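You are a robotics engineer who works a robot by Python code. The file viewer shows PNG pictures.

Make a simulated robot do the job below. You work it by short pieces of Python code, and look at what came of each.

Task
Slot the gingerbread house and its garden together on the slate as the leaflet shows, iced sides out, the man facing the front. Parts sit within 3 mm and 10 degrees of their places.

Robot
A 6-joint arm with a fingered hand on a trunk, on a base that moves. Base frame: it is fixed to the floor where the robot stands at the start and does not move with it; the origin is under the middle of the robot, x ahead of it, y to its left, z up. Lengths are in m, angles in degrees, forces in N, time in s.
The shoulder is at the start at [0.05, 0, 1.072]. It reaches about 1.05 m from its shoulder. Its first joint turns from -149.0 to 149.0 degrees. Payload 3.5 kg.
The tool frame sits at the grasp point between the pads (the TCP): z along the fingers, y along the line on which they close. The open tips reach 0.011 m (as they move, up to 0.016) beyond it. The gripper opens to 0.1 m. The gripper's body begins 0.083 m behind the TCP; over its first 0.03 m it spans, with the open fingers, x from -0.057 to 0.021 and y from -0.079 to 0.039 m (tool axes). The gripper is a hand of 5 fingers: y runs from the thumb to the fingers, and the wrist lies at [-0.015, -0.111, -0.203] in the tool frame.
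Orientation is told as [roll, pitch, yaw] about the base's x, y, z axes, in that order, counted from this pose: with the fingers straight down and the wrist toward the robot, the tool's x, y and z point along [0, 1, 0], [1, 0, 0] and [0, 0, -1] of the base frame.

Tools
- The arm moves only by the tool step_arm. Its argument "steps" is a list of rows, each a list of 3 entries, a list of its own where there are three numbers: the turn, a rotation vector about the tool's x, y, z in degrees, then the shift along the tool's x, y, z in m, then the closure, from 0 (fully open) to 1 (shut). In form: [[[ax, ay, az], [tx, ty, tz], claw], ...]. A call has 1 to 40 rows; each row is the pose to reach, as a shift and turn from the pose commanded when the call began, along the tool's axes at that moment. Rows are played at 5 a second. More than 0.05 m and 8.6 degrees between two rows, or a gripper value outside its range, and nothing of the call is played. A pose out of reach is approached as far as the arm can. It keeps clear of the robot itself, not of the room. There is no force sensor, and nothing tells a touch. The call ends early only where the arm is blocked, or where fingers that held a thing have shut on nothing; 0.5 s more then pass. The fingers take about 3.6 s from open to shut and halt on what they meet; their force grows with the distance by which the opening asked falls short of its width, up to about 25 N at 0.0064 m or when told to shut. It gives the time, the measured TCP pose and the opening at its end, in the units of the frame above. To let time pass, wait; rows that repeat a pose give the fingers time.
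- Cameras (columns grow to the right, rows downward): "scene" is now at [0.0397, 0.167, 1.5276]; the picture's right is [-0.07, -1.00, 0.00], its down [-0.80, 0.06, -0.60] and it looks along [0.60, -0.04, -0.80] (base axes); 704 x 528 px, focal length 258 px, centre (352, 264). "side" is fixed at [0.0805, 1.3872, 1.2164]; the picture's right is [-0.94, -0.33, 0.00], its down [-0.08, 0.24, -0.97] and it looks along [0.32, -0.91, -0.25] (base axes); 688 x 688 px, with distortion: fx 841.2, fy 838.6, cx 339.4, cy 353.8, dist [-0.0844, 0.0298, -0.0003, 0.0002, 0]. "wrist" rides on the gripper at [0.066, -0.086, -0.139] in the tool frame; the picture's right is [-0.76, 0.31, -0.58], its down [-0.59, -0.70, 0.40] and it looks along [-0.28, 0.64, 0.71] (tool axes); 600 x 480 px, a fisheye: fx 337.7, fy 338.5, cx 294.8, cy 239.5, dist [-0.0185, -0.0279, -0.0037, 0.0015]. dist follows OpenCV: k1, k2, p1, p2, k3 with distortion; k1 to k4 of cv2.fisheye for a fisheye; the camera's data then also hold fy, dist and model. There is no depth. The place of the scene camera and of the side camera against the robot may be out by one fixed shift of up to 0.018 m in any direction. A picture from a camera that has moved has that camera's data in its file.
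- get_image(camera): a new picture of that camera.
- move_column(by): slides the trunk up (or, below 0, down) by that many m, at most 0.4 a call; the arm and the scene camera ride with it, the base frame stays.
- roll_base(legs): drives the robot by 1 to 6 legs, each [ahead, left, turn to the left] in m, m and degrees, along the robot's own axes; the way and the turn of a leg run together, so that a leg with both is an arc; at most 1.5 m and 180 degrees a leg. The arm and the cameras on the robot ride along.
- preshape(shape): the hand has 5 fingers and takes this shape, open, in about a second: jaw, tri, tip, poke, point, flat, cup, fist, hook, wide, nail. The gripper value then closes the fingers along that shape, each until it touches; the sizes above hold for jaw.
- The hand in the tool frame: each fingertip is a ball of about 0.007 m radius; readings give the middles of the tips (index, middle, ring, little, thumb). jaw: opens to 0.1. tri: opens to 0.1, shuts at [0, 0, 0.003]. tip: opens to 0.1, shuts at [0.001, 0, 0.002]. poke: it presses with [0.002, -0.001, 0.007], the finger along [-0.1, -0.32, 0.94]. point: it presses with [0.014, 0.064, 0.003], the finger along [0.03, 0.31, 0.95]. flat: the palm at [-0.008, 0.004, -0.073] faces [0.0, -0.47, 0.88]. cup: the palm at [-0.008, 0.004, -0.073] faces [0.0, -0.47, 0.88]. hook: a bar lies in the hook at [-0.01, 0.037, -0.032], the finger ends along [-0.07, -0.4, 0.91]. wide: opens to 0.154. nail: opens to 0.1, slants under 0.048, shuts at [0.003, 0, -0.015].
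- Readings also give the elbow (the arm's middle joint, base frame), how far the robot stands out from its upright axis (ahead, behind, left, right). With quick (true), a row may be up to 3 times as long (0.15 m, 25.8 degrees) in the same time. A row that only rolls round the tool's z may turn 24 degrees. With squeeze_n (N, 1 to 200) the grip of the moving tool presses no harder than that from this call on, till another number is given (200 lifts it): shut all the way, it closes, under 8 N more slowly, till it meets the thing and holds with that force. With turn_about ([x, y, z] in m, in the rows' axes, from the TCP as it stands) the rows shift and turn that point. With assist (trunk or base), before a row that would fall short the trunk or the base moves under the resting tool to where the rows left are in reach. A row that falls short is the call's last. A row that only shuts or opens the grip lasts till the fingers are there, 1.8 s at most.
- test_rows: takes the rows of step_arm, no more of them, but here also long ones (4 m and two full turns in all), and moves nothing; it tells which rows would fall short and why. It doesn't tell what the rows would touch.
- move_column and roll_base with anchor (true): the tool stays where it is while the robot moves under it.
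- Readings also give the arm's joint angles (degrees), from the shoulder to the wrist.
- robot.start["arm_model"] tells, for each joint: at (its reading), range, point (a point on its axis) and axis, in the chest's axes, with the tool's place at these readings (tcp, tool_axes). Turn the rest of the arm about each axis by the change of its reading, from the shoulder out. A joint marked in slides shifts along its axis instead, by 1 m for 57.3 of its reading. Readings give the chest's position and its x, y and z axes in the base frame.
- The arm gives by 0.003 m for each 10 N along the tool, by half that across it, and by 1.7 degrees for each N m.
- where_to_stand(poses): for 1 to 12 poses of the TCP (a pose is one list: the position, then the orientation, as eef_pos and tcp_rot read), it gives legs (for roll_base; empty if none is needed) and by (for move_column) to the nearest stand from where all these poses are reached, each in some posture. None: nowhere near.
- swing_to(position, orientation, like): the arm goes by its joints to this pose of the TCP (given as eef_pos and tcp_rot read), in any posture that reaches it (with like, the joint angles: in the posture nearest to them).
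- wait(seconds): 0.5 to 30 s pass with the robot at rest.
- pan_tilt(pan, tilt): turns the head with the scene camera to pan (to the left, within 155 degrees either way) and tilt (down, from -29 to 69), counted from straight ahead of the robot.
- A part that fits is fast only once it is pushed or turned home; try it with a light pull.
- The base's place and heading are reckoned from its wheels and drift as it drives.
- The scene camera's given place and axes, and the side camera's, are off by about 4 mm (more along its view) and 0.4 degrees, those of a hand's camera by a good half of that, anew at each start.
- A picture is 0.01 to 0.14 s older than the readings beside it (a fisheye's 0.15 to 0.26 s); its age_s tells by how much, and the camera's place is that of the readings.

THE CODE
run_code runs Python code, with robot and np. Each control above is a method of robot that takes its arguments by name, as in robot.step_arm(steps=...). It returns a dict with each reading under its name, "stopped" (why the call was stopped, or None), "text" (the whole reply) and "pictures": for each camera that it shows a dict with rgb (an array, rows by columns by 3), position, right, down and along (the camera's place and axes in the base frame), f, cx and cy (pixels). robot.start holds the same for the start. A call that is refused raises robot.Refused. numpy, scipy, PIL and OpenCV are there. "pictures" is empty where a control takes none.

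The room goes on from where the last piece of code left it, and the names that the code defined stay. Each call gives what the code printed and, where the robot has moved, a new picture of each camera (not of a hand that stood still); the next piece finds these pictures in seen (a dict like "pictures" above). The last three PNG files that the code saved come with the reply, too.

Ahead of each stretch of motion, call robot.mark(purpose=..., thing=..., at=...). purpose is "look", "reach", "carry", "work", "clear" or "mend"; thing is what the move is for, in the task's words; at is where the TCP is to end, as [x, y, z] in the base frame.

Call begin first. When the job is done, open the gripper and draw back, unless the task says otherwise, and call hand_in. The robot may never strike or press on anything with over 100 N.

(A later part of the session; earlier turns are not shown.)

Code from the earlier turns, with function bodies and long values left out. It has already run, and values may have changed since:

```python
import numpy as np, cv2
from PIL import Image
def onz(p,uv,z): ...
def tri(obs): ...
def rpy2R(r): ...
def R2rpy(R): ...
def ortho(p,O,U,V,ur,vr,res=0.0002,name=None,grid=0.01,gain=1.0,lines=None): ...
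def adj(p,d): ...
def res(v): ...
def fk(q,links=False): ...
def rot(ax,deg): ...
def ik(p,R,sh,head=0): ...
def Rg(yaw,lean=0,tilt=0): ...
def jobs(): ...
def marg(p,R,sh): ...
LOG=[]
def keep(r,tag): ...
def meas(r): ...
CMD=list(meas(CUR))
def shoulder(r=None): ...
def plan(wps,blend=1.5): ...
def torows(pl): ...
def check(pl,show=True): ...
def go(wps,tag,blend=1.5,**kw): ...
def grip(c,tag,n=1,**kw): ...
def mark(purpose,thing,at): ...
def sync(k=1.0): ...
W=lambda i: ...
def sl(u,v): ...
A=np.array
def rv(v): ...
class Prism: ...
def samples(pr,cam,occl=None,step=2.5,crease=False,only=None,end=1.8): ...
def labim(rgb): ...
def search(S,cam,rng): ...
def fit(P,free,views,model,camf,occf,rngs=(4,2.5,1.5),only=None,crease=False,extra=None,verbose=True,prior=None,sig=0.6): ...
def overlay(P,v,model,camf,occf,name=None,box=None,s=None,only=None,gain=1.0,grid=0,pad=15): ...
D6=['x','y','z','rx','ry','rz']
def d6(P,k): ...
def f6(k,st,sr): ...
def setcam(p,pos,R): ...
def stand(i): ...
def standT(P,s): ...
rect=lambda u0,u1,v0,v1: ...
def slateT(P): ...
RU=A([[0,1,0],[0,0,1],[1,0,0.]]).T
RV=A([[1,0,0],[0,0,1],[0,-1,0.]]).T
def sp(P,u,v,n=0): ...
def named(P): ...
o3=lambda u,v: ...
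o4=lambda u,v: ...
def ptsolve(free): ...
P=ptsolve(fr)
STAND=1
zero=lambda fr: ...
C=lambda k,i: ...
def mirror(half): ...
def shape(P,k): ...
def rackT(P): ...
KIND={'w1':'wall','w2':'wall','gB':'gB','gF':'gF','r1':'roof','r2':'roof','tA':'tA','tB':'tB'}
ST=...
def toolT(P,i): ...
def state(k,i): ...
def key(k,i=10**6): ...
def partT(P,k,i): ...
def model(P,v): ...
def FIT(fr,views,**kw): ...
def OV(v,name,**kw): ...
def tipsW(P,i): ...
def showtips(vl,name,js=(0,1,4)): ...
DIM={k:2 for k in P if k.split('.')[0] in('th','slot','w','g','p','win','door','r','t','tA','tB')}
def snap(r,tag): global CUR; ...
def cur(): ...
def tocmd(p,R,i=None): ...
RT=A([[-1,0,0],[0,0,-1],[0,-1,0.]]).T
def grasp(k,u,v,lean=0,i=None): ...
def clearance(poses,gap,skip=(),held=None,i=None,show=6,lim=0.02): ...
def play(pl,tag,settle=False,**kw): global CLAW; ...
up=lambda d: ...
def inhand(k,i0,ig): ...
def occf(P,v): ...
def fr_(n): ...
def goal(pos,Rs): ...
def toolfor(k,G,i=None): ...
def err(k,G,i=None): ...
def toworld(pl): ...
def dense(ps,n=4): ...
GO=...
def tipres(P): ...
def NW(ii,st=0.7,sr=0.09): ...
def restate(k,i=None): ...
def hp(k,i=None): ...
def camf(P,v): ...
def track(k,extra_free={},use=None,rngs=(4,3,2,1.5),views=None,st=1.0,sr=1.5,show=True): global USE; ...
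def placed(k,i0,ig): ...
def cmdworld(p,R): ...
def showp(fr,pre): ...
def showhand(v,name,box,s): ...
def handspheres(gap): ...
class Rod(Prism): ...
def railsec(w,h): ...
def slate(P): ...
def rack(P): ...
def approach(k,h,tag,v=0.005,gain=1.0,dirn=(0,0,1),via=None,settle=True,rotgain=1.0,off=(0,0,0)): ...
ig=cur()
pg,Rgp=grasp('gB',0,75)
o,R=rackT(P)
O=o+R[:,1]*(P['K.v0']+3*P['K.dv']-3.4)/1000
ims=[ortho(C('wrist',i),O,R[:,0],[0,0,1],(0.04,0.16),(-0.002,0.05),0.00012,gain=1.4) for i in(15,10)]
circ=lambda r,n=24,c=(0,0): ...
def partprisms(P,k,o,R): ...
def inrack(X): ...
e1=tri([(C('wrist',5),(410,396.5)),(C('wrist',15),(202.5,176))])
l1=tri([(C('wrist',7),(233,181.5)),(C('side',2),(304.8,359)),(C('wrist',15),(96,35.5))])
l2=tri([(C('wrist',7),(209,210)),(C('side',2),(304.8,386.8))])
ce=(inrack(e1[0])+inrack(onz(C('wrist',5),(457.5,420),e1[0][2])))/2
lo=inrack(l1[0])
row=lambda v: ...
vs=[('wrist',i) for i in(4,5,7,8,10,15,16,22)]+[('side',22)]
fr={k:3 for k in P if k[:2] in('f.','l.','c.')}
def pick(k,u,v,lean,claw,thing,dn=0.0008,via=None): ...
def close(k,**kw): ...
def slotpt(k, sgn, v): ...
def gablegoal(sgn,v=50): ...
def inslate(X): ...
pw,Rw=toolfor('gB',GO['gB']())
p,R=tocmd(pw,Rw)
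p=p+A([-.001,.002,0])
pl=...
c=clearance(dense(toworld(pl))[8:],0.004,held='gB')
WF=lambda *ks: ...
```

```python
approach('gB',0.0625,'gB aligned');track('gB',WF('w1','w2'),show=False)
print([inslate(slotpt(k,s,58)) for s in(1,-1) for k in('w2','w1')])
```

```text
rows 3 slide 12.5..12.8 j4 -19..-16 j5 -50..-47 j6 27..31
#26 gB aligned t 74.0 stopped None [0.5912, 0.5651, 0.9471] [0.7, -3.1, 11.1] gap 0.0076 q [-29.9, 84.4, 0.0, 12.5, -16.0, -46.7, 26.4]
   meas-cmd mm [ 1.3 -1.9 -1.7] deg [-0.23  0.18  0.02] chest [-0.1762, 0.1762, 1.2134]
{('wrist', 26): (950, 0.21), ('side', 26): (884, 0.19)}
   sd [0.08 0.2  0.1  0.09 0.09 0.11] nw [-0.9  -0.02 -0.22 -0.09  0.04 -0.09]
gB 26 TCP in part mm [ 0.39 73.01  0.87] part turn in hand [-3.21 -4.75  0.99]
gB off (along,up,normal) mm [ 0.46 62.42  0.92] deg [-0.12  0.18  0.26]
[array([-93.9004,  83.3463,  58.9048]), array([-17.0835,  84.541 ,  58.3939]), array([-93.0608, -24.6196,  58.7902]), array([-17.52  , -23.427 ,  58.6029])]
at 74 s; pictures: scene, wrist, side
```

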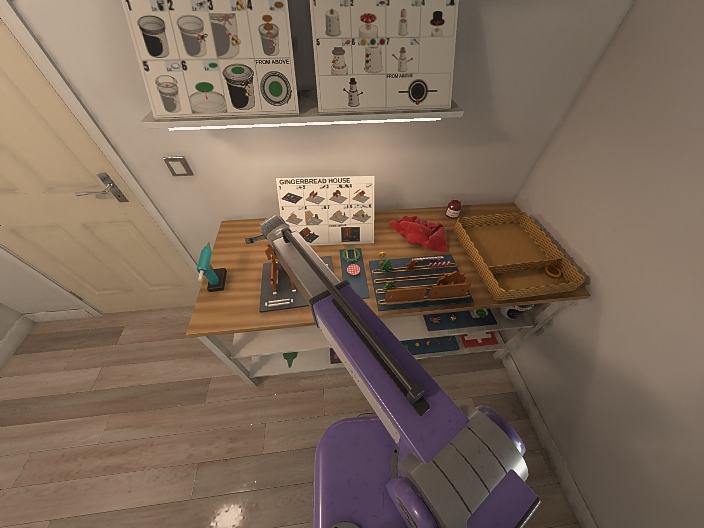

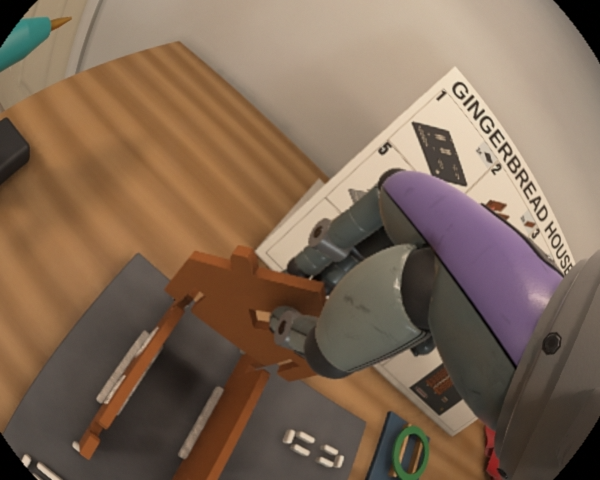

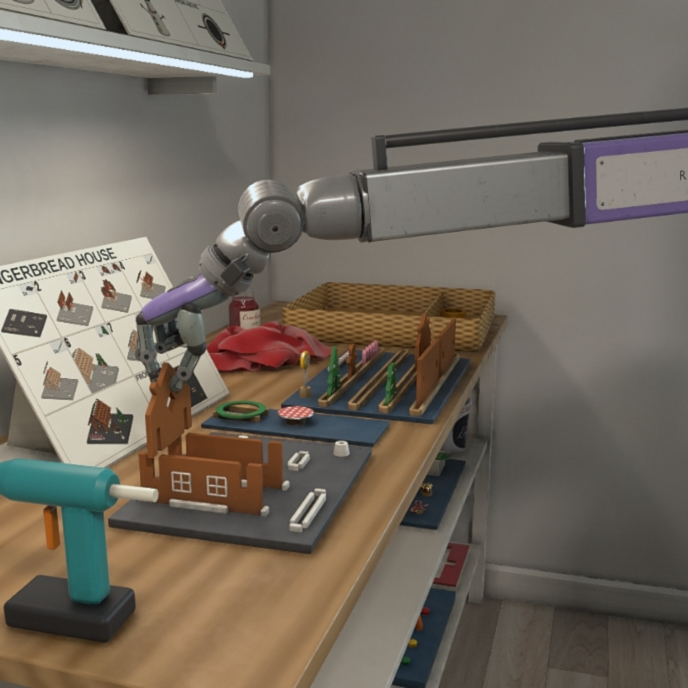

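```python
approach('gB',0.034,'gB half',v=0.006,via=0.061);track('gB',WF('w1','w2'),show=False)
```

```text
rows 7 slide 12.5..12.7 j4 -17..-16 j5 -46..-44 j6 27..28
#27 gB half t 76.2 stopped None [0.593, 0.5668, 0.9189] [0.7, -3.1, 11.1] gap 0.0073 q [-30.0, 82.2, 0.0, 12.8, -16.7, -44.6, 27.2]
   meas-cmd mm [ 2.3 -0.4 -1.5] deg [-0.51  0.27  0.2 ] chest [-0.1762, 0.1762, 1.2134]
{('wrist', 27): (977, 0.23), ('side', 27): (862, 0.2)}
   sd [0.09 0.23 0.11 0.09 0.09 0.11] nw [-0.24  0.22 -0.8  -0.06  0.14 -0.05]
gB 27 TCP in part mm [ 0.44 73.09  0.23] part turn in hand [-1.07 -3.66  1.38]
gB off (along,up,normal) mm [ 0.05 35.4  -2.42] deg [2.04 1.15 0.59]
at 76 s; pictures: scene, wrist, side
```

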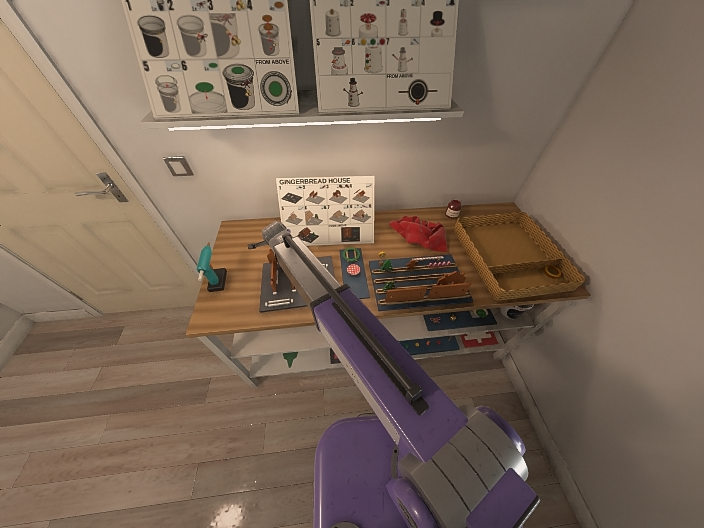

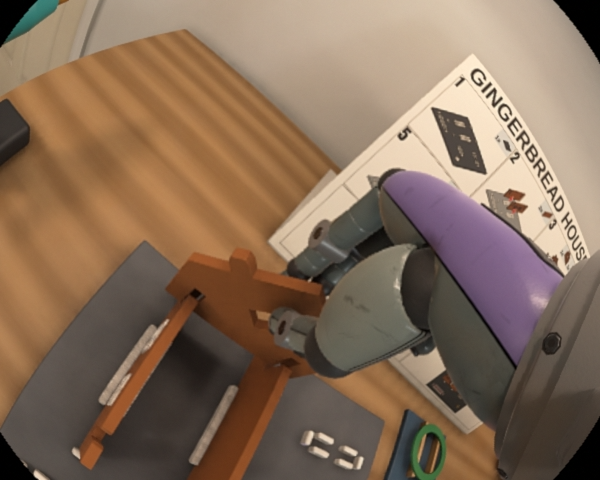

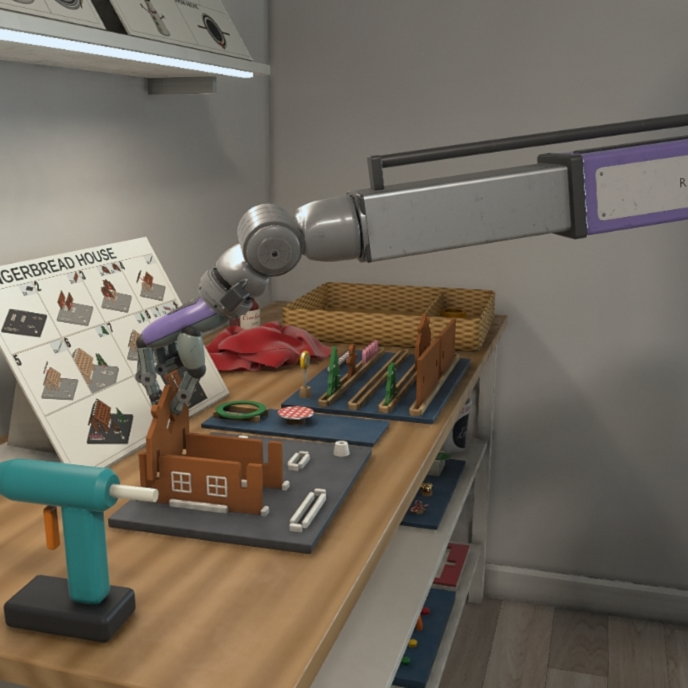

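```python
for i in (24,25,26,27): print(LOG[i]['fingertips'])
approach('gB',0.022,'gB meshing',v=0.004,via=0.034,gain=0.85,rotgain=0.85);track('gB',WF('w1','w2'),show=False)
```

```text
[[0.0077, 0.0098, 0.0035], [-0.0074, 0.0102, 0.0036], [-0.0225, -0.0181, -0.0473], [-0.0322, -0.0165, -0.0564], [0.0, -0.0077, 0.0013]]
[[0.0082, 0.0104, 0.0033], [-0.0091, 0.0081, 0.003], [-0.0217, -0.019, -0.0551], [-0.0314, -0.0177, -0.0629], [0.0, -0.0074, 0.0025]]
[[0.0082, 0.0104, 0.0033], [-0.0091, 0.0081, 0.003], [-0.0217, -0.019, -0.0551], [-0.0314, -0.0177, -0.0629], [0.0, -0.0074, 0.0025]]
[[0.0082, 0.0104, 0.0033], [-0.0091, 0.0081, 0.003], [-0.0217, -0.019, -0.0551], [-0.0314, -0.0177, -0.0629], [-0.0009, -0.0083, 0.002]]
rows 5 slide 12.8..13.0 j4 -16..-16 j5 -46..-45 j6 28..28
#28 gB meshing t 78.2 stopped None [0.5927, 0.5655, 0.9045] [1.4, -1.7, 9.9] gap 0.0072 q [-29.7, 81.3, 0.0, 13.1, -15.9, -45.0, 28.0]
   meas-cmd mm [ 1.8 -1.2 -2.5] deg [-0.38 -0.01  0.  ] chest [-0.1761, 0.1762, 1.2134]
{('wrist', 28): (967, 0.21), ('side', 28): (828, 0.22)}
   sd [0.11 0.26 0.11 0.09 0.1  0.12] nw [-0.73  0.89  1.51  0.    0.03 -0.05]
gB 28 TCP in part mm [ 0.25 73.46  0.39] part turn in hand [-0.93 -3.72  1.3 ]
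gB off (along,up,normal) mm [ 0.   20.41 -1.02] deg [ 0.71 -0.12 -0.12]
at 78 s; pictures: scene, wrist, side
```

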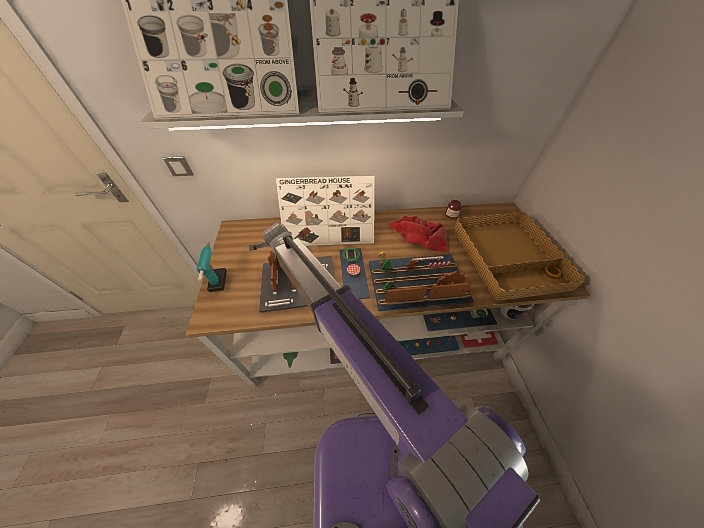

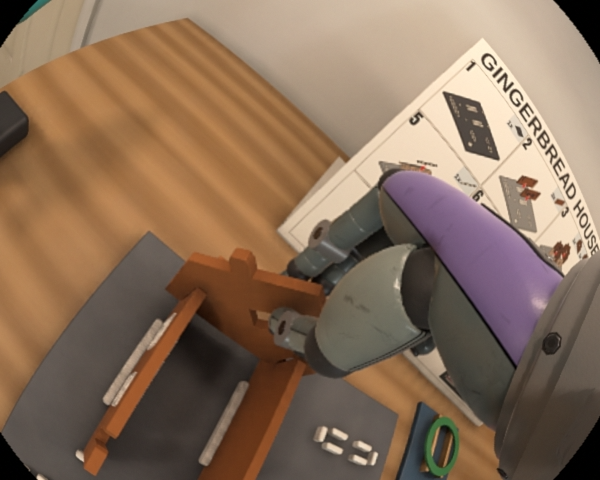

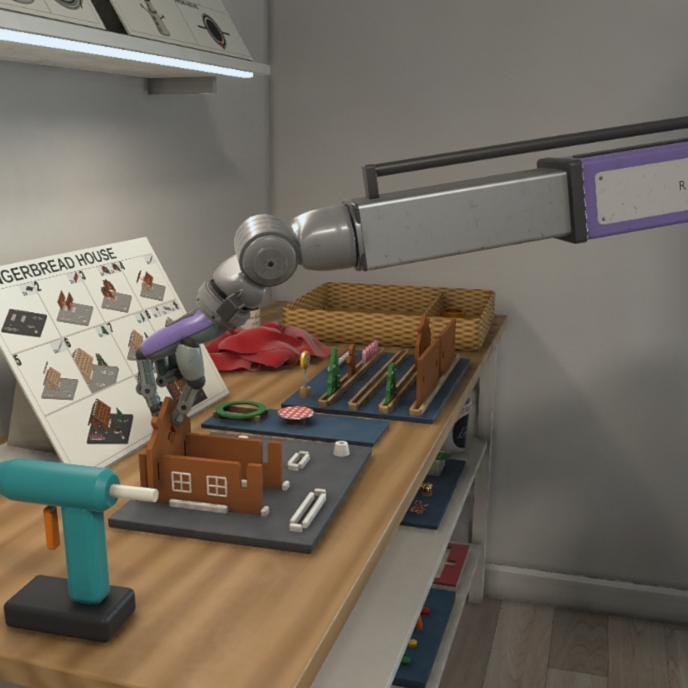

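```python
approach('gB',0.0,'gB in',v=0.005,gain=0.8,rotgain=0.8);track('gB',WF('w1','w2'),show=False)
# plan the door gable meanwhile
sh,h=shoulder()
def toolat(G,u,v,lean): return G[0]+G[1]@A([u,v,0])/1000,G[1]@rot('z',lean)@RT
for u,v,l in [(-6,70,25),(-8,70,30),(-10,68,35),(-10,68,40),(-12,68,45)]:
    a=grasp('gF',u,v,l);b=toolat(GO['gF'](),u,v,l)
    print(u,v,l,[np.round(ik(p+up(d),R,sh,h)[3:],1) for p,R in(a,b) for d in(0,.075)]);clearance([a],0.02)
```

```text
rows 6 slide 13.1..13.3 j4 -16..-16 j5 -45..-44 j6 28..29
#29 gB in t 80.2 stopped None [0.5933, 0.5659, 0.8853] [1.5, -1.2, 10.1] gap 0.0072 q [-29.7, 79.8, 0.0, 13.4, -15.8, -44.0, 28.1]
   meas-cmd mm [ 2.5 -0.9 -1.3] deg [-0.22 -0.06  0.11] chest [-0.1763, 0.1762, 1.2134]
{('wrist', 29): (957, 0.21), ('side', 29): (790, 0.2)}
   sd [0.12 0.3  0.15 0.11 0.14 0.16] nw [-0.35  0.78  0.45  0.03  0.09  0.01]
gB 29 TCP in part mm [ 0.44 73.71  0.51] part turn in hand [-0.94 -3.86  1.6 ]
gB off (along,up,normal) mm [ 0.15  0.11 -0.45] deg [ 0.19 -0.07  0.14]
-6 70 25 [array([  2.8,  -3.1, -30.6, -33.4]), array([  1.9,  -2.5, -38.7, -34.1]), array([  18.8,   32.1, -110. , -168.4]), array([  18.2,   33.3, -114.4, -165.3])]
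clearance mm: ['thumb-gF 6.1 @0', 'finger-gF 6.3 @0', 'thumb-r2 8.3 @0', 'rest-gF 11.1 @0']
-8 70 30 [array([  2.4, -13.1, -27.9, -26.3]), array([  1.5, -10.4, -35.9, -29.5]), array([  18.6,   35.6, -109.5, -171.4]), array([  18. ,   36.9, -113.8, -168. ])]
clearance mm: ['thumb-gF 6.1 @0', 'finger-gF 6.3 @0', 'thumb-r2 7.8 @0', 'rest-gF 12.2 @0']
-10 68 35 [array([  2.2, -24.9, -25.7, -17.3]), array([  1.2, -19.5, -33.3, -23.6]), array([  18.4,   39.1, -109.1, -174.6]), array([  17.8,   40.4, -113.2, -170.9])]
clearance mm: ['thumb-gF 6.1 @0', 'finger-gF 6.3 @0', 'thumb-r2 6.4 @0', 'rest-gF 12.8 @0']
-10 68 40 [array([  2.1, -37.7, -24.6,  -7.4]), array([  1. , -29.2, -31.5, -17.1]), array([  18.3,   42.6, -109. , -177.5]), array([  17.6,   44. , -112.8, -173.6])]
clearance mm: ['thumb-r2 5.6 @0', 'thumb-gF 6.1 @0', 'finger-gF 6.3 @0', 'rest-gF 15.1 @0']
-12 68 45 [array([  2. , -51.4, -24.7,   3.4]), array([  0.8, -40.1, -30.4,  -9.3]), array([  18.3,   46.1, -109.1,  179.4]), array([  17.5,   47.6, -112.7, -176.4])]
clearance mm: ['thumb-r2 4.5 @0', 'thumb-gF 6.1 @0', 'finger-gF 6.3 @0', 'rest-gF 18.6 @0']
at 80 s; pictures: scene, wrist, side
```

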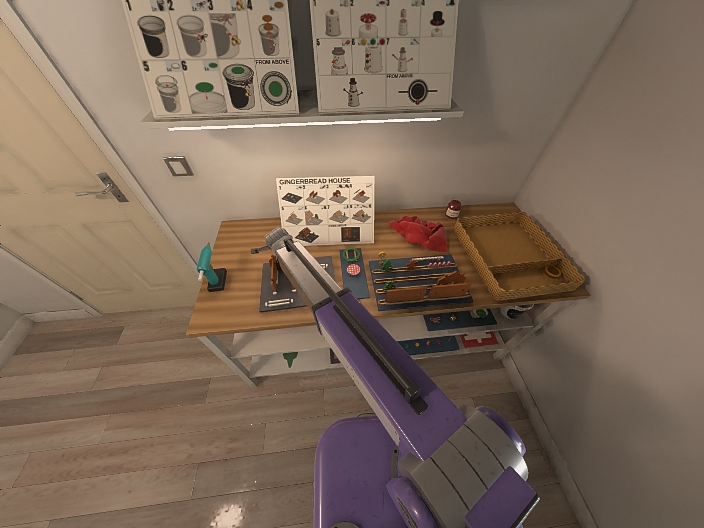

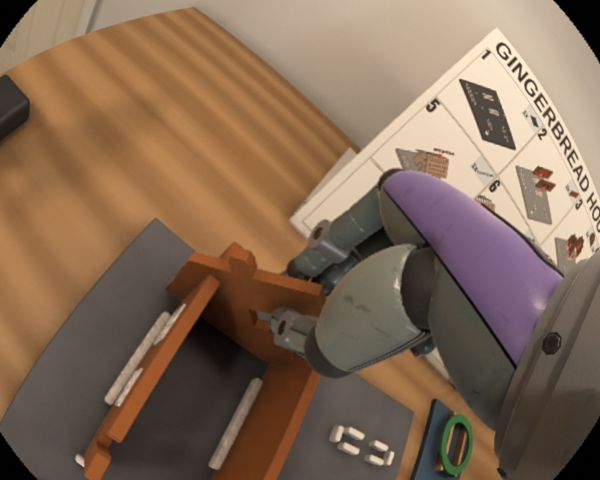

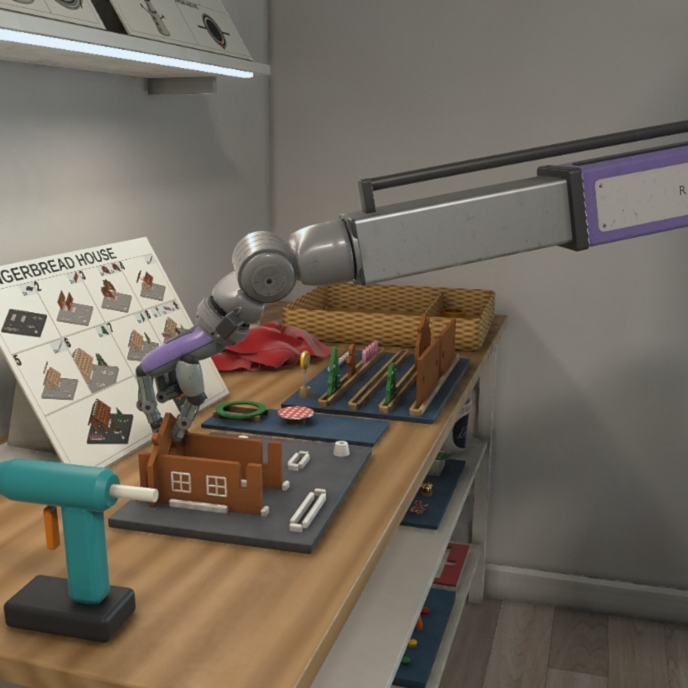

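```python
def release(k,thing,claw=0.8,tol=0.002):
    mark('clear',thing,CMD[0]+up(.05))
    ig=cur();grip(claw,'release '+k);placed(k,cur(),ig);track(k,show=False)
    o,R=partT(P,k,cur());G=GO[k]();assert np.linalg.norm(o-G[0])<tol and R[:,1]@G[1][:,1]>0.997
release('gB','back gable')
for bx,by in[(-.12,.1),(-.1,.07),(-.08,.05),(-.06,.03)]:
    b=toolat(GO['gF'](),-4,66,20);print(bx,by,[np.round(ik(b[0]+up(d),b[1],A([bx+.05,by,1.213]))[3:],1) for d in(0,.085)])
pg,Rgp=grasp('gF',-4,70,20);print(pg);clearance([(pg,Rgp)],0.021)
p,R=cmdworld(pg,Rgp)
mark('reach','front gable',pg)
pl=plan([(CMD[0]+up(.03),None,0.015),(CMD[0]+up(.055),None,0.03),([0.51,0.2,0.955],Rg(5,10),0.045),(p+up(.07),R,0.045),(p+up(.045),R,0.02)])
c=clearance(dense(toworld(pl)),0.021);assert min(v[0] for v in c.values())>0.003
play(pl,'over gF',settle=True)
FIT(NW([cur()],2,0.1),[('wrist',cur())],rngs=(5,3,2),crease=0.3)
```

```text
rows 1 slide 13.3..13.3 j4 -16..-16 j5 -44..-44 j6 29..29
#30 release gB t 81.8 stopped None [0.5934, 0.5658, 0.8849] [1.5, -1.2, 10.1] gap 0.0215 q [-29.6, 79.8, 0.0, 13.4, -15.8, -44.0, 28.1]
   meas-cmd mm [ 2.6 -1.  -1.7] deg [-0.22 -0.06  0.11] chest [-0.1762, 0.1762, 1.2134]
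   tips [[0.0086, 0.018, 0.0044], [-0.0084, 0.0171, 0.0043], [-0.0226, -0.017, -0.0427], [-0.0338, -0.0157, -0.0511], [-0.0004, -0.0177, 0.0024]]
{('wrist', 30): (895, 0.21), ('side', 30): (795, 0.21)}
   sd [0.12 0.26 0.15 0.11 0.15 0.15] nw [-0.35  0.84  0.3   0.02  0.09  0.01]
gB 30 TCP in part mm [ 0.25 73.38  0.5 ] part turn in hand [-0.9  -3.84  1.32]
gB off (along,up,normal) mm [ 0.03 -0.02 -0.54] deg [ 0.21 -0.04 -0.14]
-0.12 0.1 [array([  18.3,   31.7, -107. , -159.6]), array([  17.7,   32.9, -112.1, -156.2])]
-0.1 0.07 [array([  18.2,   32.8, -105.6, -157.4]), array([  17.6,   33.9, -110.7, -153.8])]
-0.08 0.05 [array([  17.9,   33.6, -104.4, -155.7]), array([  17.4,   34.6, -109.5, -152.1])]
-0.06 0.03 [array([  17.7,   34.4, -103.3, -154. ]), array([  17.1,   35.4, -108.3, -150.3])]
[ 0.4509 -0.1068  0.8799]
clearance mm: ['thumb-gF 6.6 @0', 'finger-gF 6.8 @0', 'thumb-r2 8.3 @0', 'rest-gF 11.6 @0']
clearance mm: ['finger-gB 5.8 @0', 'thumb-gB 6.9 @4', 'thumb-gF 10.1 @80', 'finger-gF 12.3 @80']
rows 21 slide 1.5..13.3 j4 -16..5 j5 -49..-39 j6 -38..28
#31 over gF t 87.6 stopped None [0.4501, -0.1078, 0.9255] [-20.2, 0.1, 2.4] gap 0.0211 q [26.6, 79.9, 0.0, 2.7, 4.5, -38.7, -38.1]
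   meas-cmd mm [ 0.  -1.   0.9] deg [-0.21  0.14 -0.01] chest [-0.1773, 0.1752, 1.2129]
{('wrist', 31): (2592, 0.23)}
nw31.x=-0.67(0.05)  nw31.y=0.51(0.13)  nw31.z=0.05(0.10)  nw31.rx=0.02(0.03)  nw31.ry=-0.20(0.02)  nw31.rz=-0.05(0.02)
at 88 s; pictures: scene, wrist, side
```

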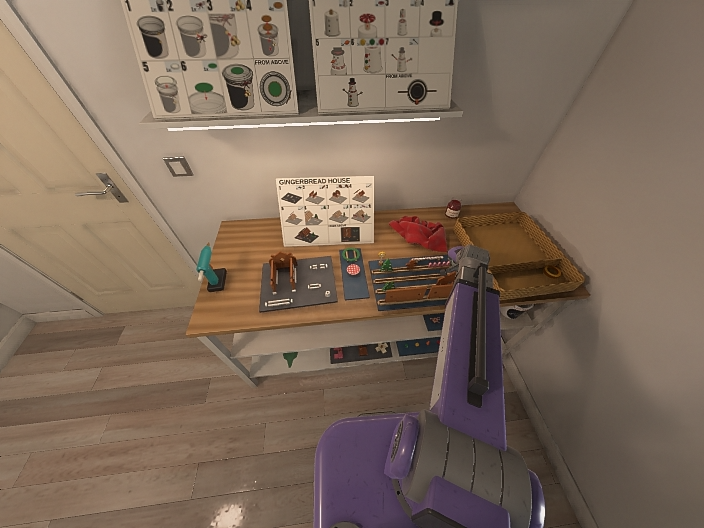

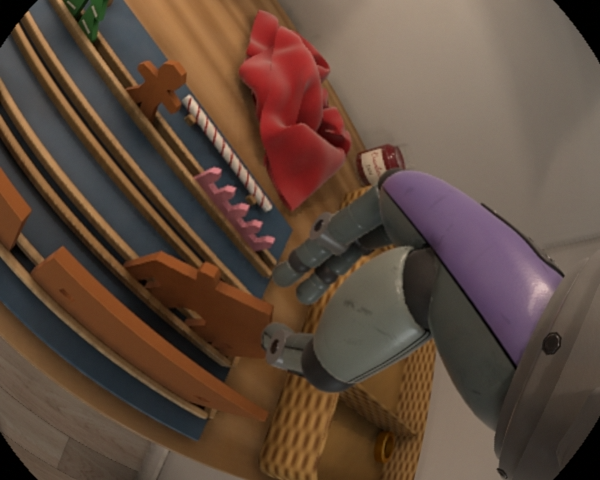

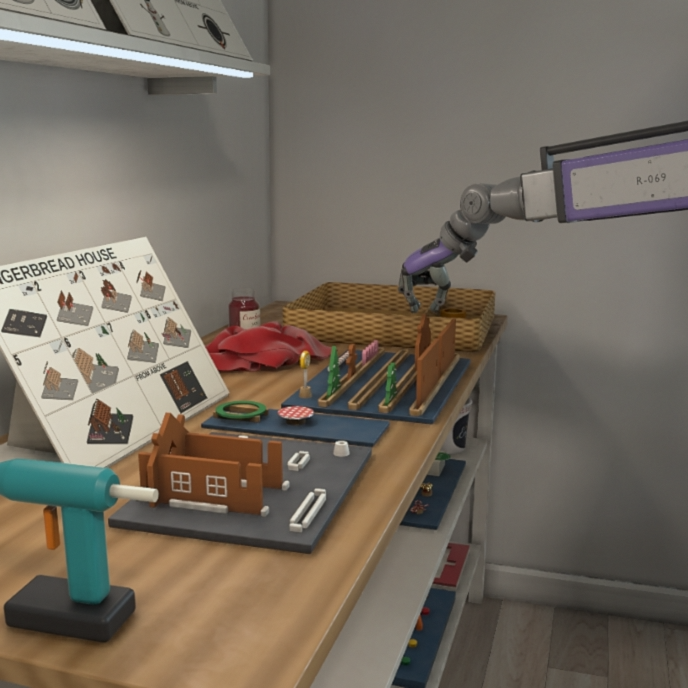

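```python
pick('gF',-3,69,20,None,'front gable',dn=0.0003);close('gF',squeeze_n=22,settle=True)
```

```text
clearance mm: ['thumb-gF 6.3 @12', 'finger-gF 6.6 @3', 'thumb-r2 8.3 @16', 'rest-gF 11.0 @16']
rows 5 slide 2.7..3.3 j4 5..5 j5 -38..-34 j6 -39..-38
#32 at gF t 89.0 stopped None [0.4537, -0.1099, 0.8789] [-20.3, 0.1, 2.4] gap 0.0211 q [26.6, 75.2, 0.0, 3.4, 5.0, -34.0, -38.7]
   meas-cmd mm [ 2.  -2.4 -0.2] deg [-0.51  0.08 -0.03] chest [-0.1773, 0.1752, 1.2129]
{('wrist', 32): (2499, 0.26)}
gF 32 TCP in part mm [-2.54 71.57 -1.19] part turn in hand [ -0.05   0.01 -20.21]
rows 1 slide 3.3..3.3 j4 5..5 j5 -34..-34 j6 -39..-39
#33 grip gF t 93.2 stopped None [0.4536, -0.1097, 0.879] [-20.3, 0.0, 2.5] gap 0.003 q [26.6, 75.2, 0.0, 3.4, 5.1, -34.0, -38.8]
   meas-cmd mm [ 1.9 -2.2 -0.1] deg [-0.5  -0.02  0.07] chest [-0.1773, 0.1752, 1.2129]
   tips [[0.0072, 0.0081, 0.0027], [-0.0068, 0.0079, 0.0032], [-0.0227, -0.0204, -0.053], [-0.0318, -0.0171, -0.0611], [0.0013, -0.0075, 0.0018]]
{('wrist', 33): (2351, 0.26)}
{('wrist', 33): (223, 0.22)}
gF@33.x=-1.42(0.20)  gF@33.y=0.60(0.38)  gF@33.z=-0.40(0.19)  gF@33.rx=-0.29(0.17)  gF@33.ry=-0.27(0.12)  gF@33.rz=-0.10(0.14)
gF 33 TCP in part mm [-1.58 68.7  -0.14] part turn in hand [ -0.41  -0.24 -20.31]
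at 93 s; pictures: scene, wrist, side
```

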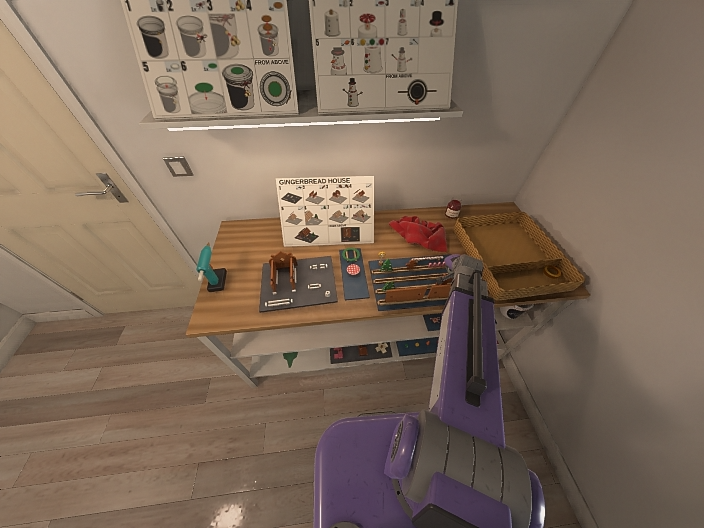

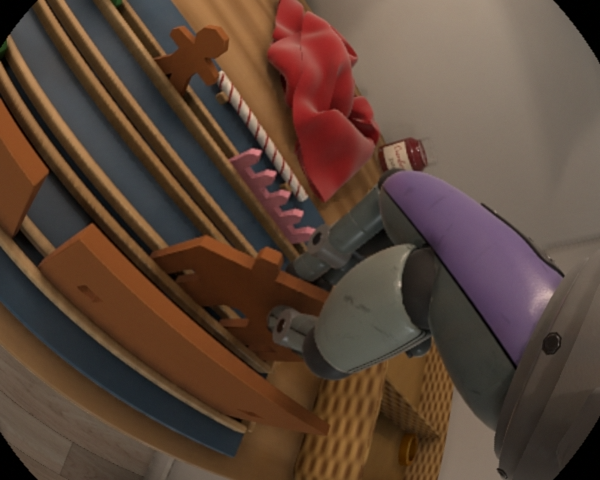

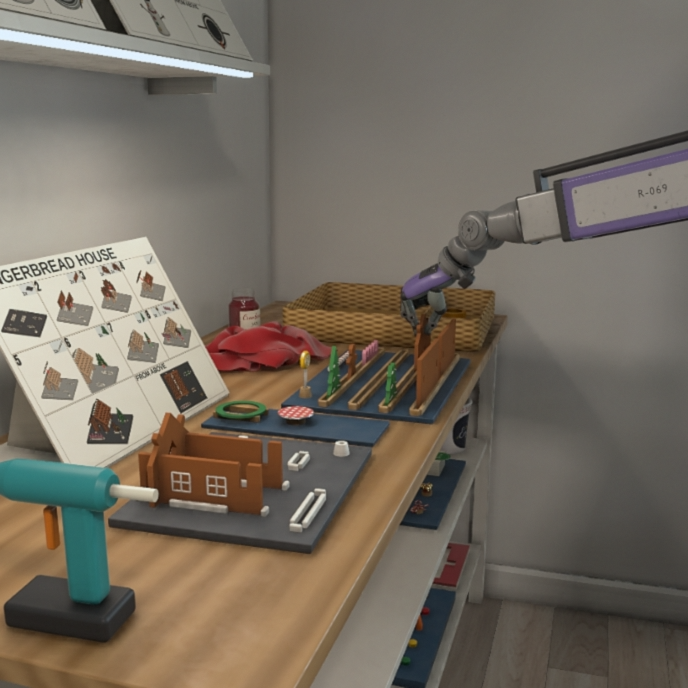

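```python
pw,Rw=toolfor('gF',GO['gF']());mark('carry','front gable',pw)
pm,Rm=A([0.47,0.38,0.97]),Rg(120,20)
print(ik(pm,Rm,*shoulder()),ik(pm,Rm,A([-.04,.06,1.213])))
pl=plan([(CMD[0]+up(.015),None,0.007),(CMD[0]+A([0.005,0,.04]),None,0.02),(CMD[0]+A([0.035,0.03,.10]),None,0.035),(A([0.49,0.1,0.985]),Rg(35,20),0.045),(pm,Rm,0.04)])
c=clearance(dense(toworld(pl))[8:],0.004,held='gF');assert min(v[0] for k,v in c.items() if k!=('part','K'))>0.005
play(pl,'gF on the way')
def roll(x,y,anchor=True,head=0.0):
    global STAND
    bx,by,h=CUR['robot x, y, heading'];d=rot('z',-h)@A([x-bx,y-by,0])
    r=robot.roll_base(legs=[[float(d[0]),float(d[1]),0.0]],anchor=anchor)
    for a in D6: P['st%d.%s'%(STAND+1,a)]=P.get('st%d.%s'%(STAND,a),0.)
    STAND+=1;r=snap(r,'stand%d'%STAND);print(r['robot x, y, heading'],r['chest position'],r['trunk travel left (down, up)']);CMD[:]=meas(r)
    assert not r['stopped'],r['text']
def relocate(ii=None,rngs=(12,9,6,4,3,2),only=None):
    ii=ii or [cur()];s='st%d'%STAND;fr={s+'.x':6,s+'.y':6,s+'.rz':0.6}
    FIT({**fr,**NW(ii,0.6,0.08)},[('wrist',i) for i in ii],only=only or ['S','K']+[q for q in KIND if state(q,ii[0])[1]!='hand'],rngs=rngs,crease=0.3,prior={k:P[k] for k in fr})
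roll(-0.09,0.06)
```

```text
[  -7.6394   85.566     0.        7.56     41.5079  -85.2169 -122.4468] [ -20.7391   85.1307    0.        4.3173   41.0294  -76.3603 -112.9212]
clearance mm: ['part-K 8.5 @0', 'part-tB 17.7 @42']
rows 23 slide 1.3..7.6 j4 1..42 j5 -85..-34 j6 -122..-33
#34 gF on the way t 98.7 stopped None [0.4721, 0.378, 0.9687] [-19.8, 0.3, 119.9] gap 0.0024 q [-7.4, 85.5, 0.0, 7.6, 41.2, -85.3, -122.5]
   meas-cmd mm [ 2.1 -2.  -1.3] deg [-0.36  0.02 -0.1 ] chest [-0.1779, 0.175, 1.2132]
#35 stand2 t 102.3 stopped None [0.4735, 0.3795, 0.9677] [-19.7, 0.3, 120.1] gap 0.0023 q [-20.3, 85.1, 0.0, 4.4, 40.8, -76.5, -112.9]
[-0.0904, 0.0607, 0.4] [-0.0888, 0.0611, 1.2138] [-0.708, 0.002]
at 102 s; pictures: scene, wrist, side
```

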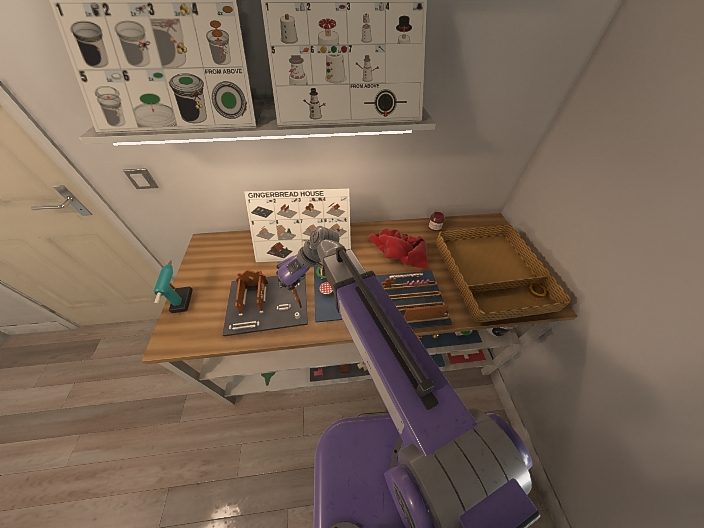

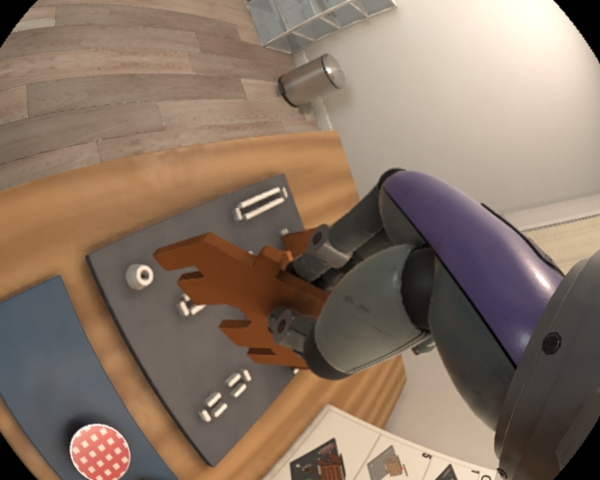

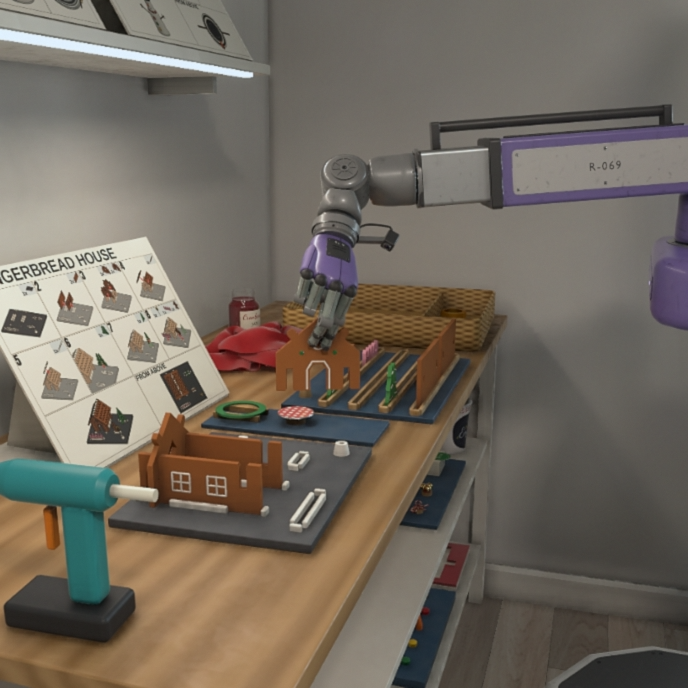

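```python
relocate()
o,R=partT(P,'gF',cur())
restate('gF');track('gF',rngs=(6,5,4,3,2,1.5),sr=2.5)
o,R=partT(P,'gF',cur())
ims=[ortho(C('wrist',cur()),o+R[:,2]*.0034,R[:,0],R[:,1],(-.065,.065),(-.005,.105),0.00018,gain=1.4,lines=[(np.vstack([l,l[:1]]),(0,255,255)) for l in shape(P,'gF')]),ortho(C('side',cur()),o-R[:,2]*.0034,R[:,0],R[:,1],(-.065,.065),(-.005,.105),0.00018,gain=1.4)]
Image.fromarray(np.hstack(ims)).save('c.png')
```

```text
{('wrist', 35): (546, 0.18)}
st2.x=-1.52(0.69)  st2.y=-1.30(0.64)  st2.rz=-0.13(0.08)  nw35.x=-0.02(0.60)  nw35.y=-0.01(0.60)  nw35.z=-0.60(0.29)  nw35.rx=0.08(0.05)  nw35.ry=-0.07(0.05)  nw35.rz=-0.00(0.08)
{('wrist', 35): (799, 0.21), ('side', 35): (1008, 0.22)}
   sd [0.11 0.16 0.09 0.1  0.08 0.09] nw [ 0.88  0.12 -0.15  0.04  0.08  0.03]
gF 35 TCP in part mm [-2.29 69.06 -0.14] part turn in hand [  0.05  -3.99 -19.66]
gF off (along,up,normal) mm [-174.99   87.05  -30.67] deg [  0.46 -70.3    0.44]
at 102 s; pictures: a.png, b.png, c.png
```

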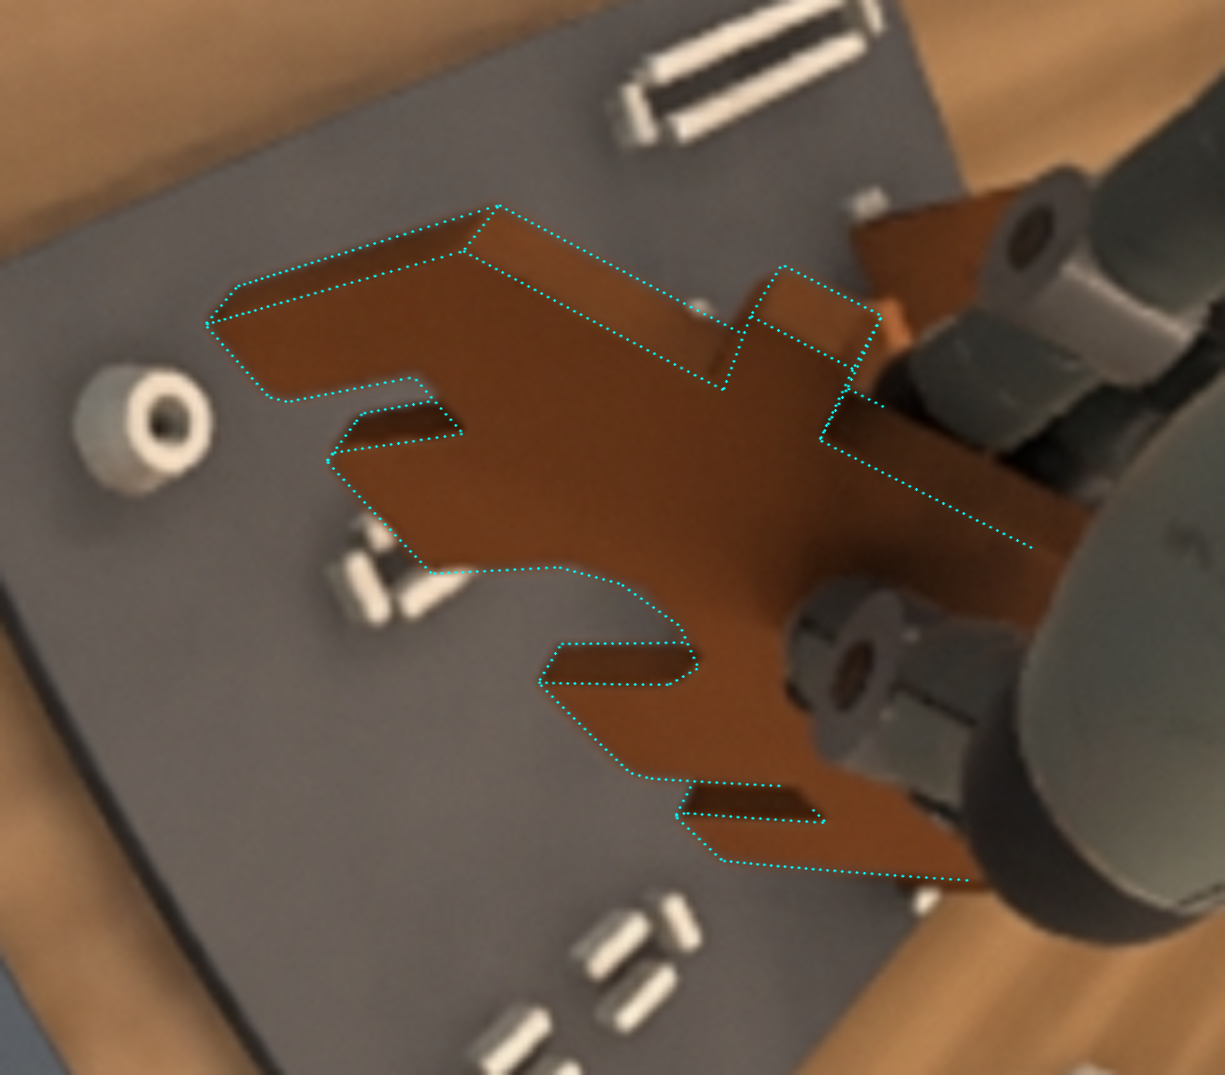

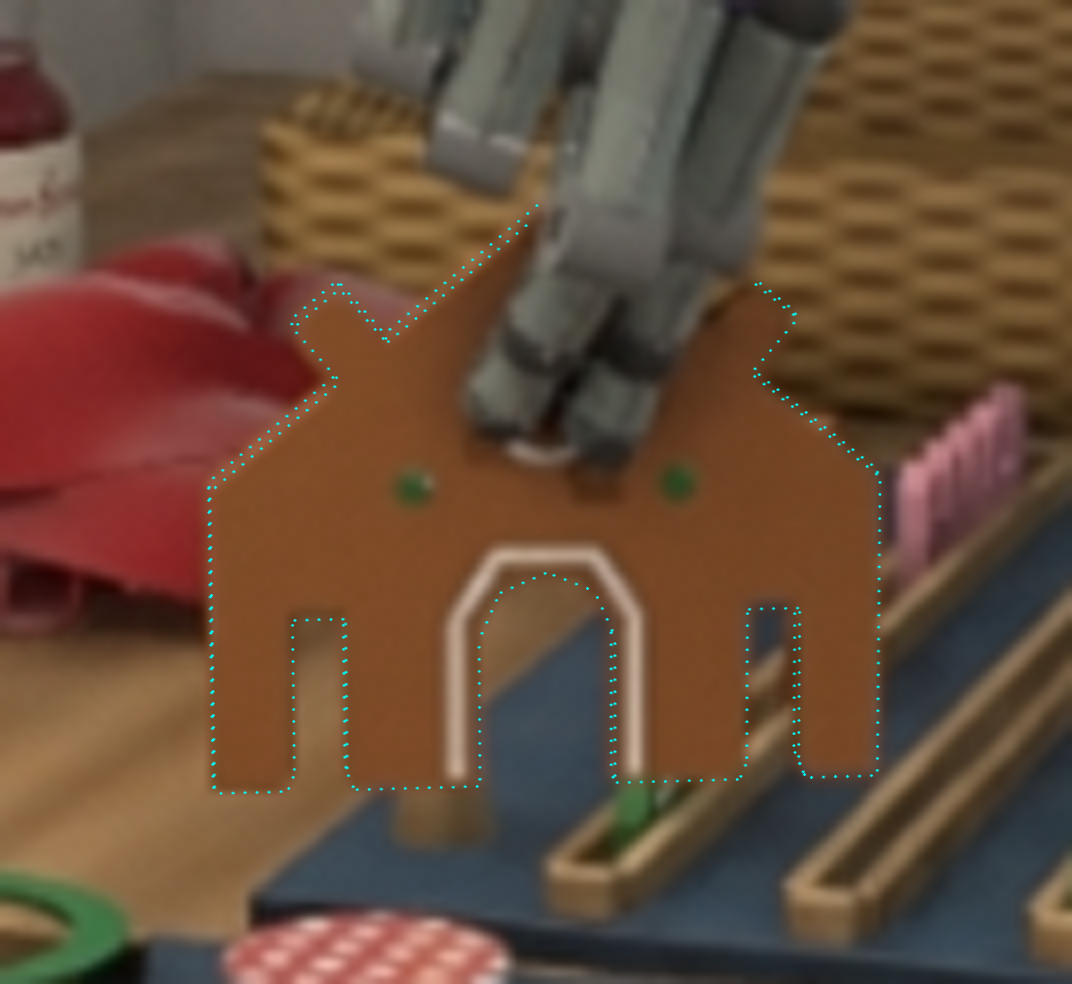

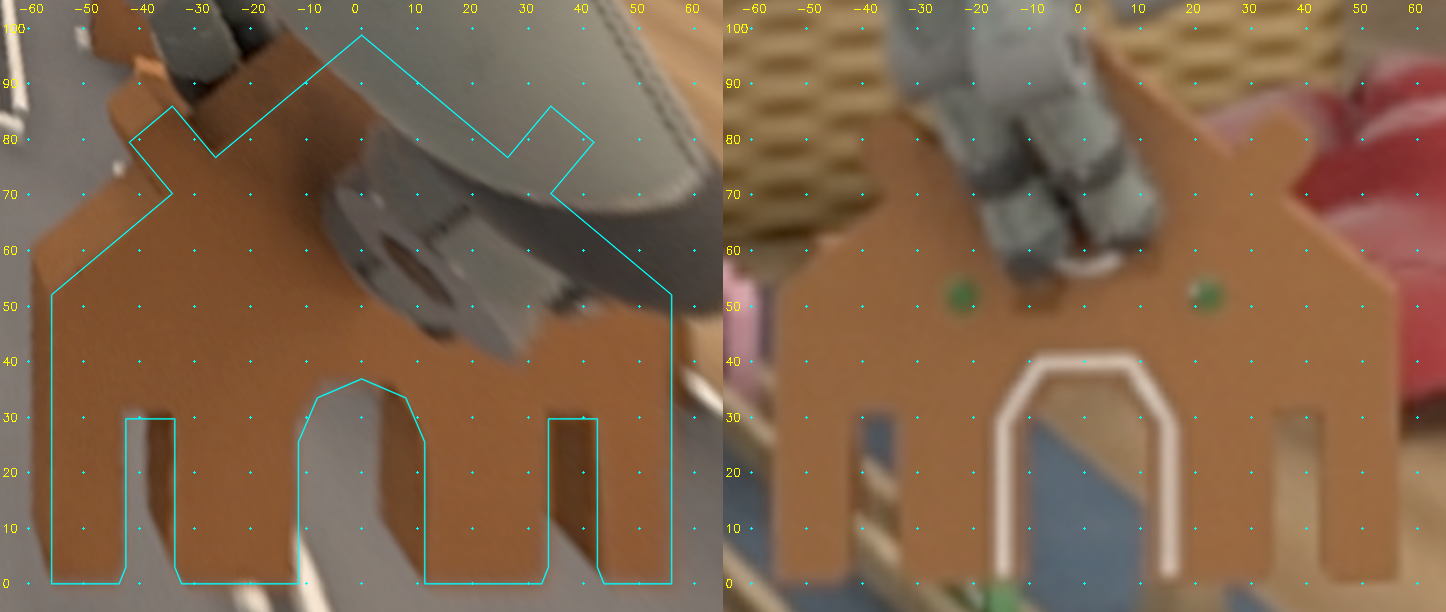

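```python
_shape0=shape
def shape(P,k):
    if k in('gB','gF'):
        L,H,a,s,w,d=P['g.L']/2,P['g.H'],np.radians(P['g.a']),P['g.s']/2,P['slot']/2,P['g.d'];f=1.2
        e=A([np.cos(a),-np.sin(a)]);n=A([np.sin(a),np.cos(a)]);T=A([0,H]);ps,pw,ph=P['p.s'],P['p.w']/2,P['p.h']
        half=[(s-w-f,0),(s-w,2.2),(s-w,d),(s+w,d),(s+w,2.2),(s+w+f,0),(L,0),(L,H-L*np.tan(a)),T+e*(ps+pw),T+e*(ps+pw)+n*(ph-2.5),T+e*(ps+pw-1.5)+n*ph,T+e*(ps-pw+1.5)+n*ph,T+e*(ps-pw)+n*(ph-2.5),T+e*(ps-pw),(0,H)]
        if k=='gB': c,r,q=P['win.v'],P['win.r'],P['win.q'];return [mirror(half),A([(0,c-r),(-q,c),(0,c+r),(q,c)])/1000]
        dw,dh=P['door.w']/2,P['door.h'];return [mirror([(6.5,dh),(dw,dh-9.5),(dw,0)]+half)]
    return _shape0(P,k)
P['win.q']=P['win.r'];P['g.d']=31;DIM['win.q']=2
USE=['S','w1','w2','gB','gF']
fr={k:1.5 for k in DIM if k.split('.')[0] in('g','p','door','win')};fr.update({**NW([25,35,30]),**f6('gF@35',1,1.5),**f6('gB@25',1,1.5),**f6('gB@30',1,1.5)})
FIT(fr,[(c,i) for c in('wrist','side') for i in(25,30,35)],crease=0.3,rngs=(2.5,2,1.5),verbose='s');USE=None
showp(fr,('g.','p.','door','win'))
pw,Rw=toolfor('gF',GO['gF']());p,R=tocmd(pw,Rw);p=p+A([-.001,.001,0])
pl=plan([(p+up(.086),R,0.035),(p+up(.068),R,0.01)])
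c=clearance(dense(toworld(pl)),0.004,held='gF');assert min(v[0] for v in c.values())>0.005
t=robot.test_rows(steps=torows(pl))['text'];print(t);assert t.startswith('every')
play(pl,'over front slots',settle=True)
track('gF',WF('w1','w2'),rngs=(5,4,3,2,1.5))
```

```text
{('wrist', 25): (897, 0.19), ('wrist', 30): (897, 0.2), ('wrist', 35): (791, 0.2), ('side', 25): (950, 0.19), ('side', 30): (857, 0.21), ('side', 35): (994, 0.21)}
g.L=111.90  g.H=98.14  g.a=39.86  g.s=76.37  g.d=30.72  p.s=39.85  p.w=11.32  p.h=12.29  win.v=49.65  win.r=14.78  door.w=23.36  door.h=36.35  win.q=12.76
clearance mm: ['part-w2 8.2 @48', 'part-w1 8.5 @48']
every row is in reach
fingertips at the last pose, as now bent (base frame): [[0.479, 0.547, 0.943], [0.478, 0.564, 0.949], [0.504, 0.562, 1.009], [0.501, 0.568, 1.02], [0.494, 0.558, 0.948]]
rows 13 slide 5.0..18.1 j4 32..41 j5 -112..-78 j6 -156..-114
#36 over front slots t 105.8 stopped None [0.486, 0.5556, 0.9482] [-19.7, 0.5, -170.1] gap 0.0023 q [-35.3, 85.2, 0.0, 17.9, 32.4, -110.7, -156.2]
   meas-cmd mm [ 0.  -1.4 -0.4] deg [ 0.12 -0.07 -0.45] chest [-0.0876, 0.0608, 1.213]
{('wrist', 36): (1318, 0.24), ('side', 36): (947, 0.19)}
   sd [0.11 0.14 0.09 0.09 0.07 0.09] nw [ 1.   -0.86 -0.01  0.21 -0.02  0.1 ]
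gF 36 TCP in part mm [-2.31 68.91 -0.04] part turn in hand [ -0.15  -3.92 -19.79]
gF off (along,up,normal) mm [ 0.63 67.89 -0.17] deg [0.14 0.07 0.1 ]
at 106 s; pictures: scene, wrist, side, a.png, b.png
```

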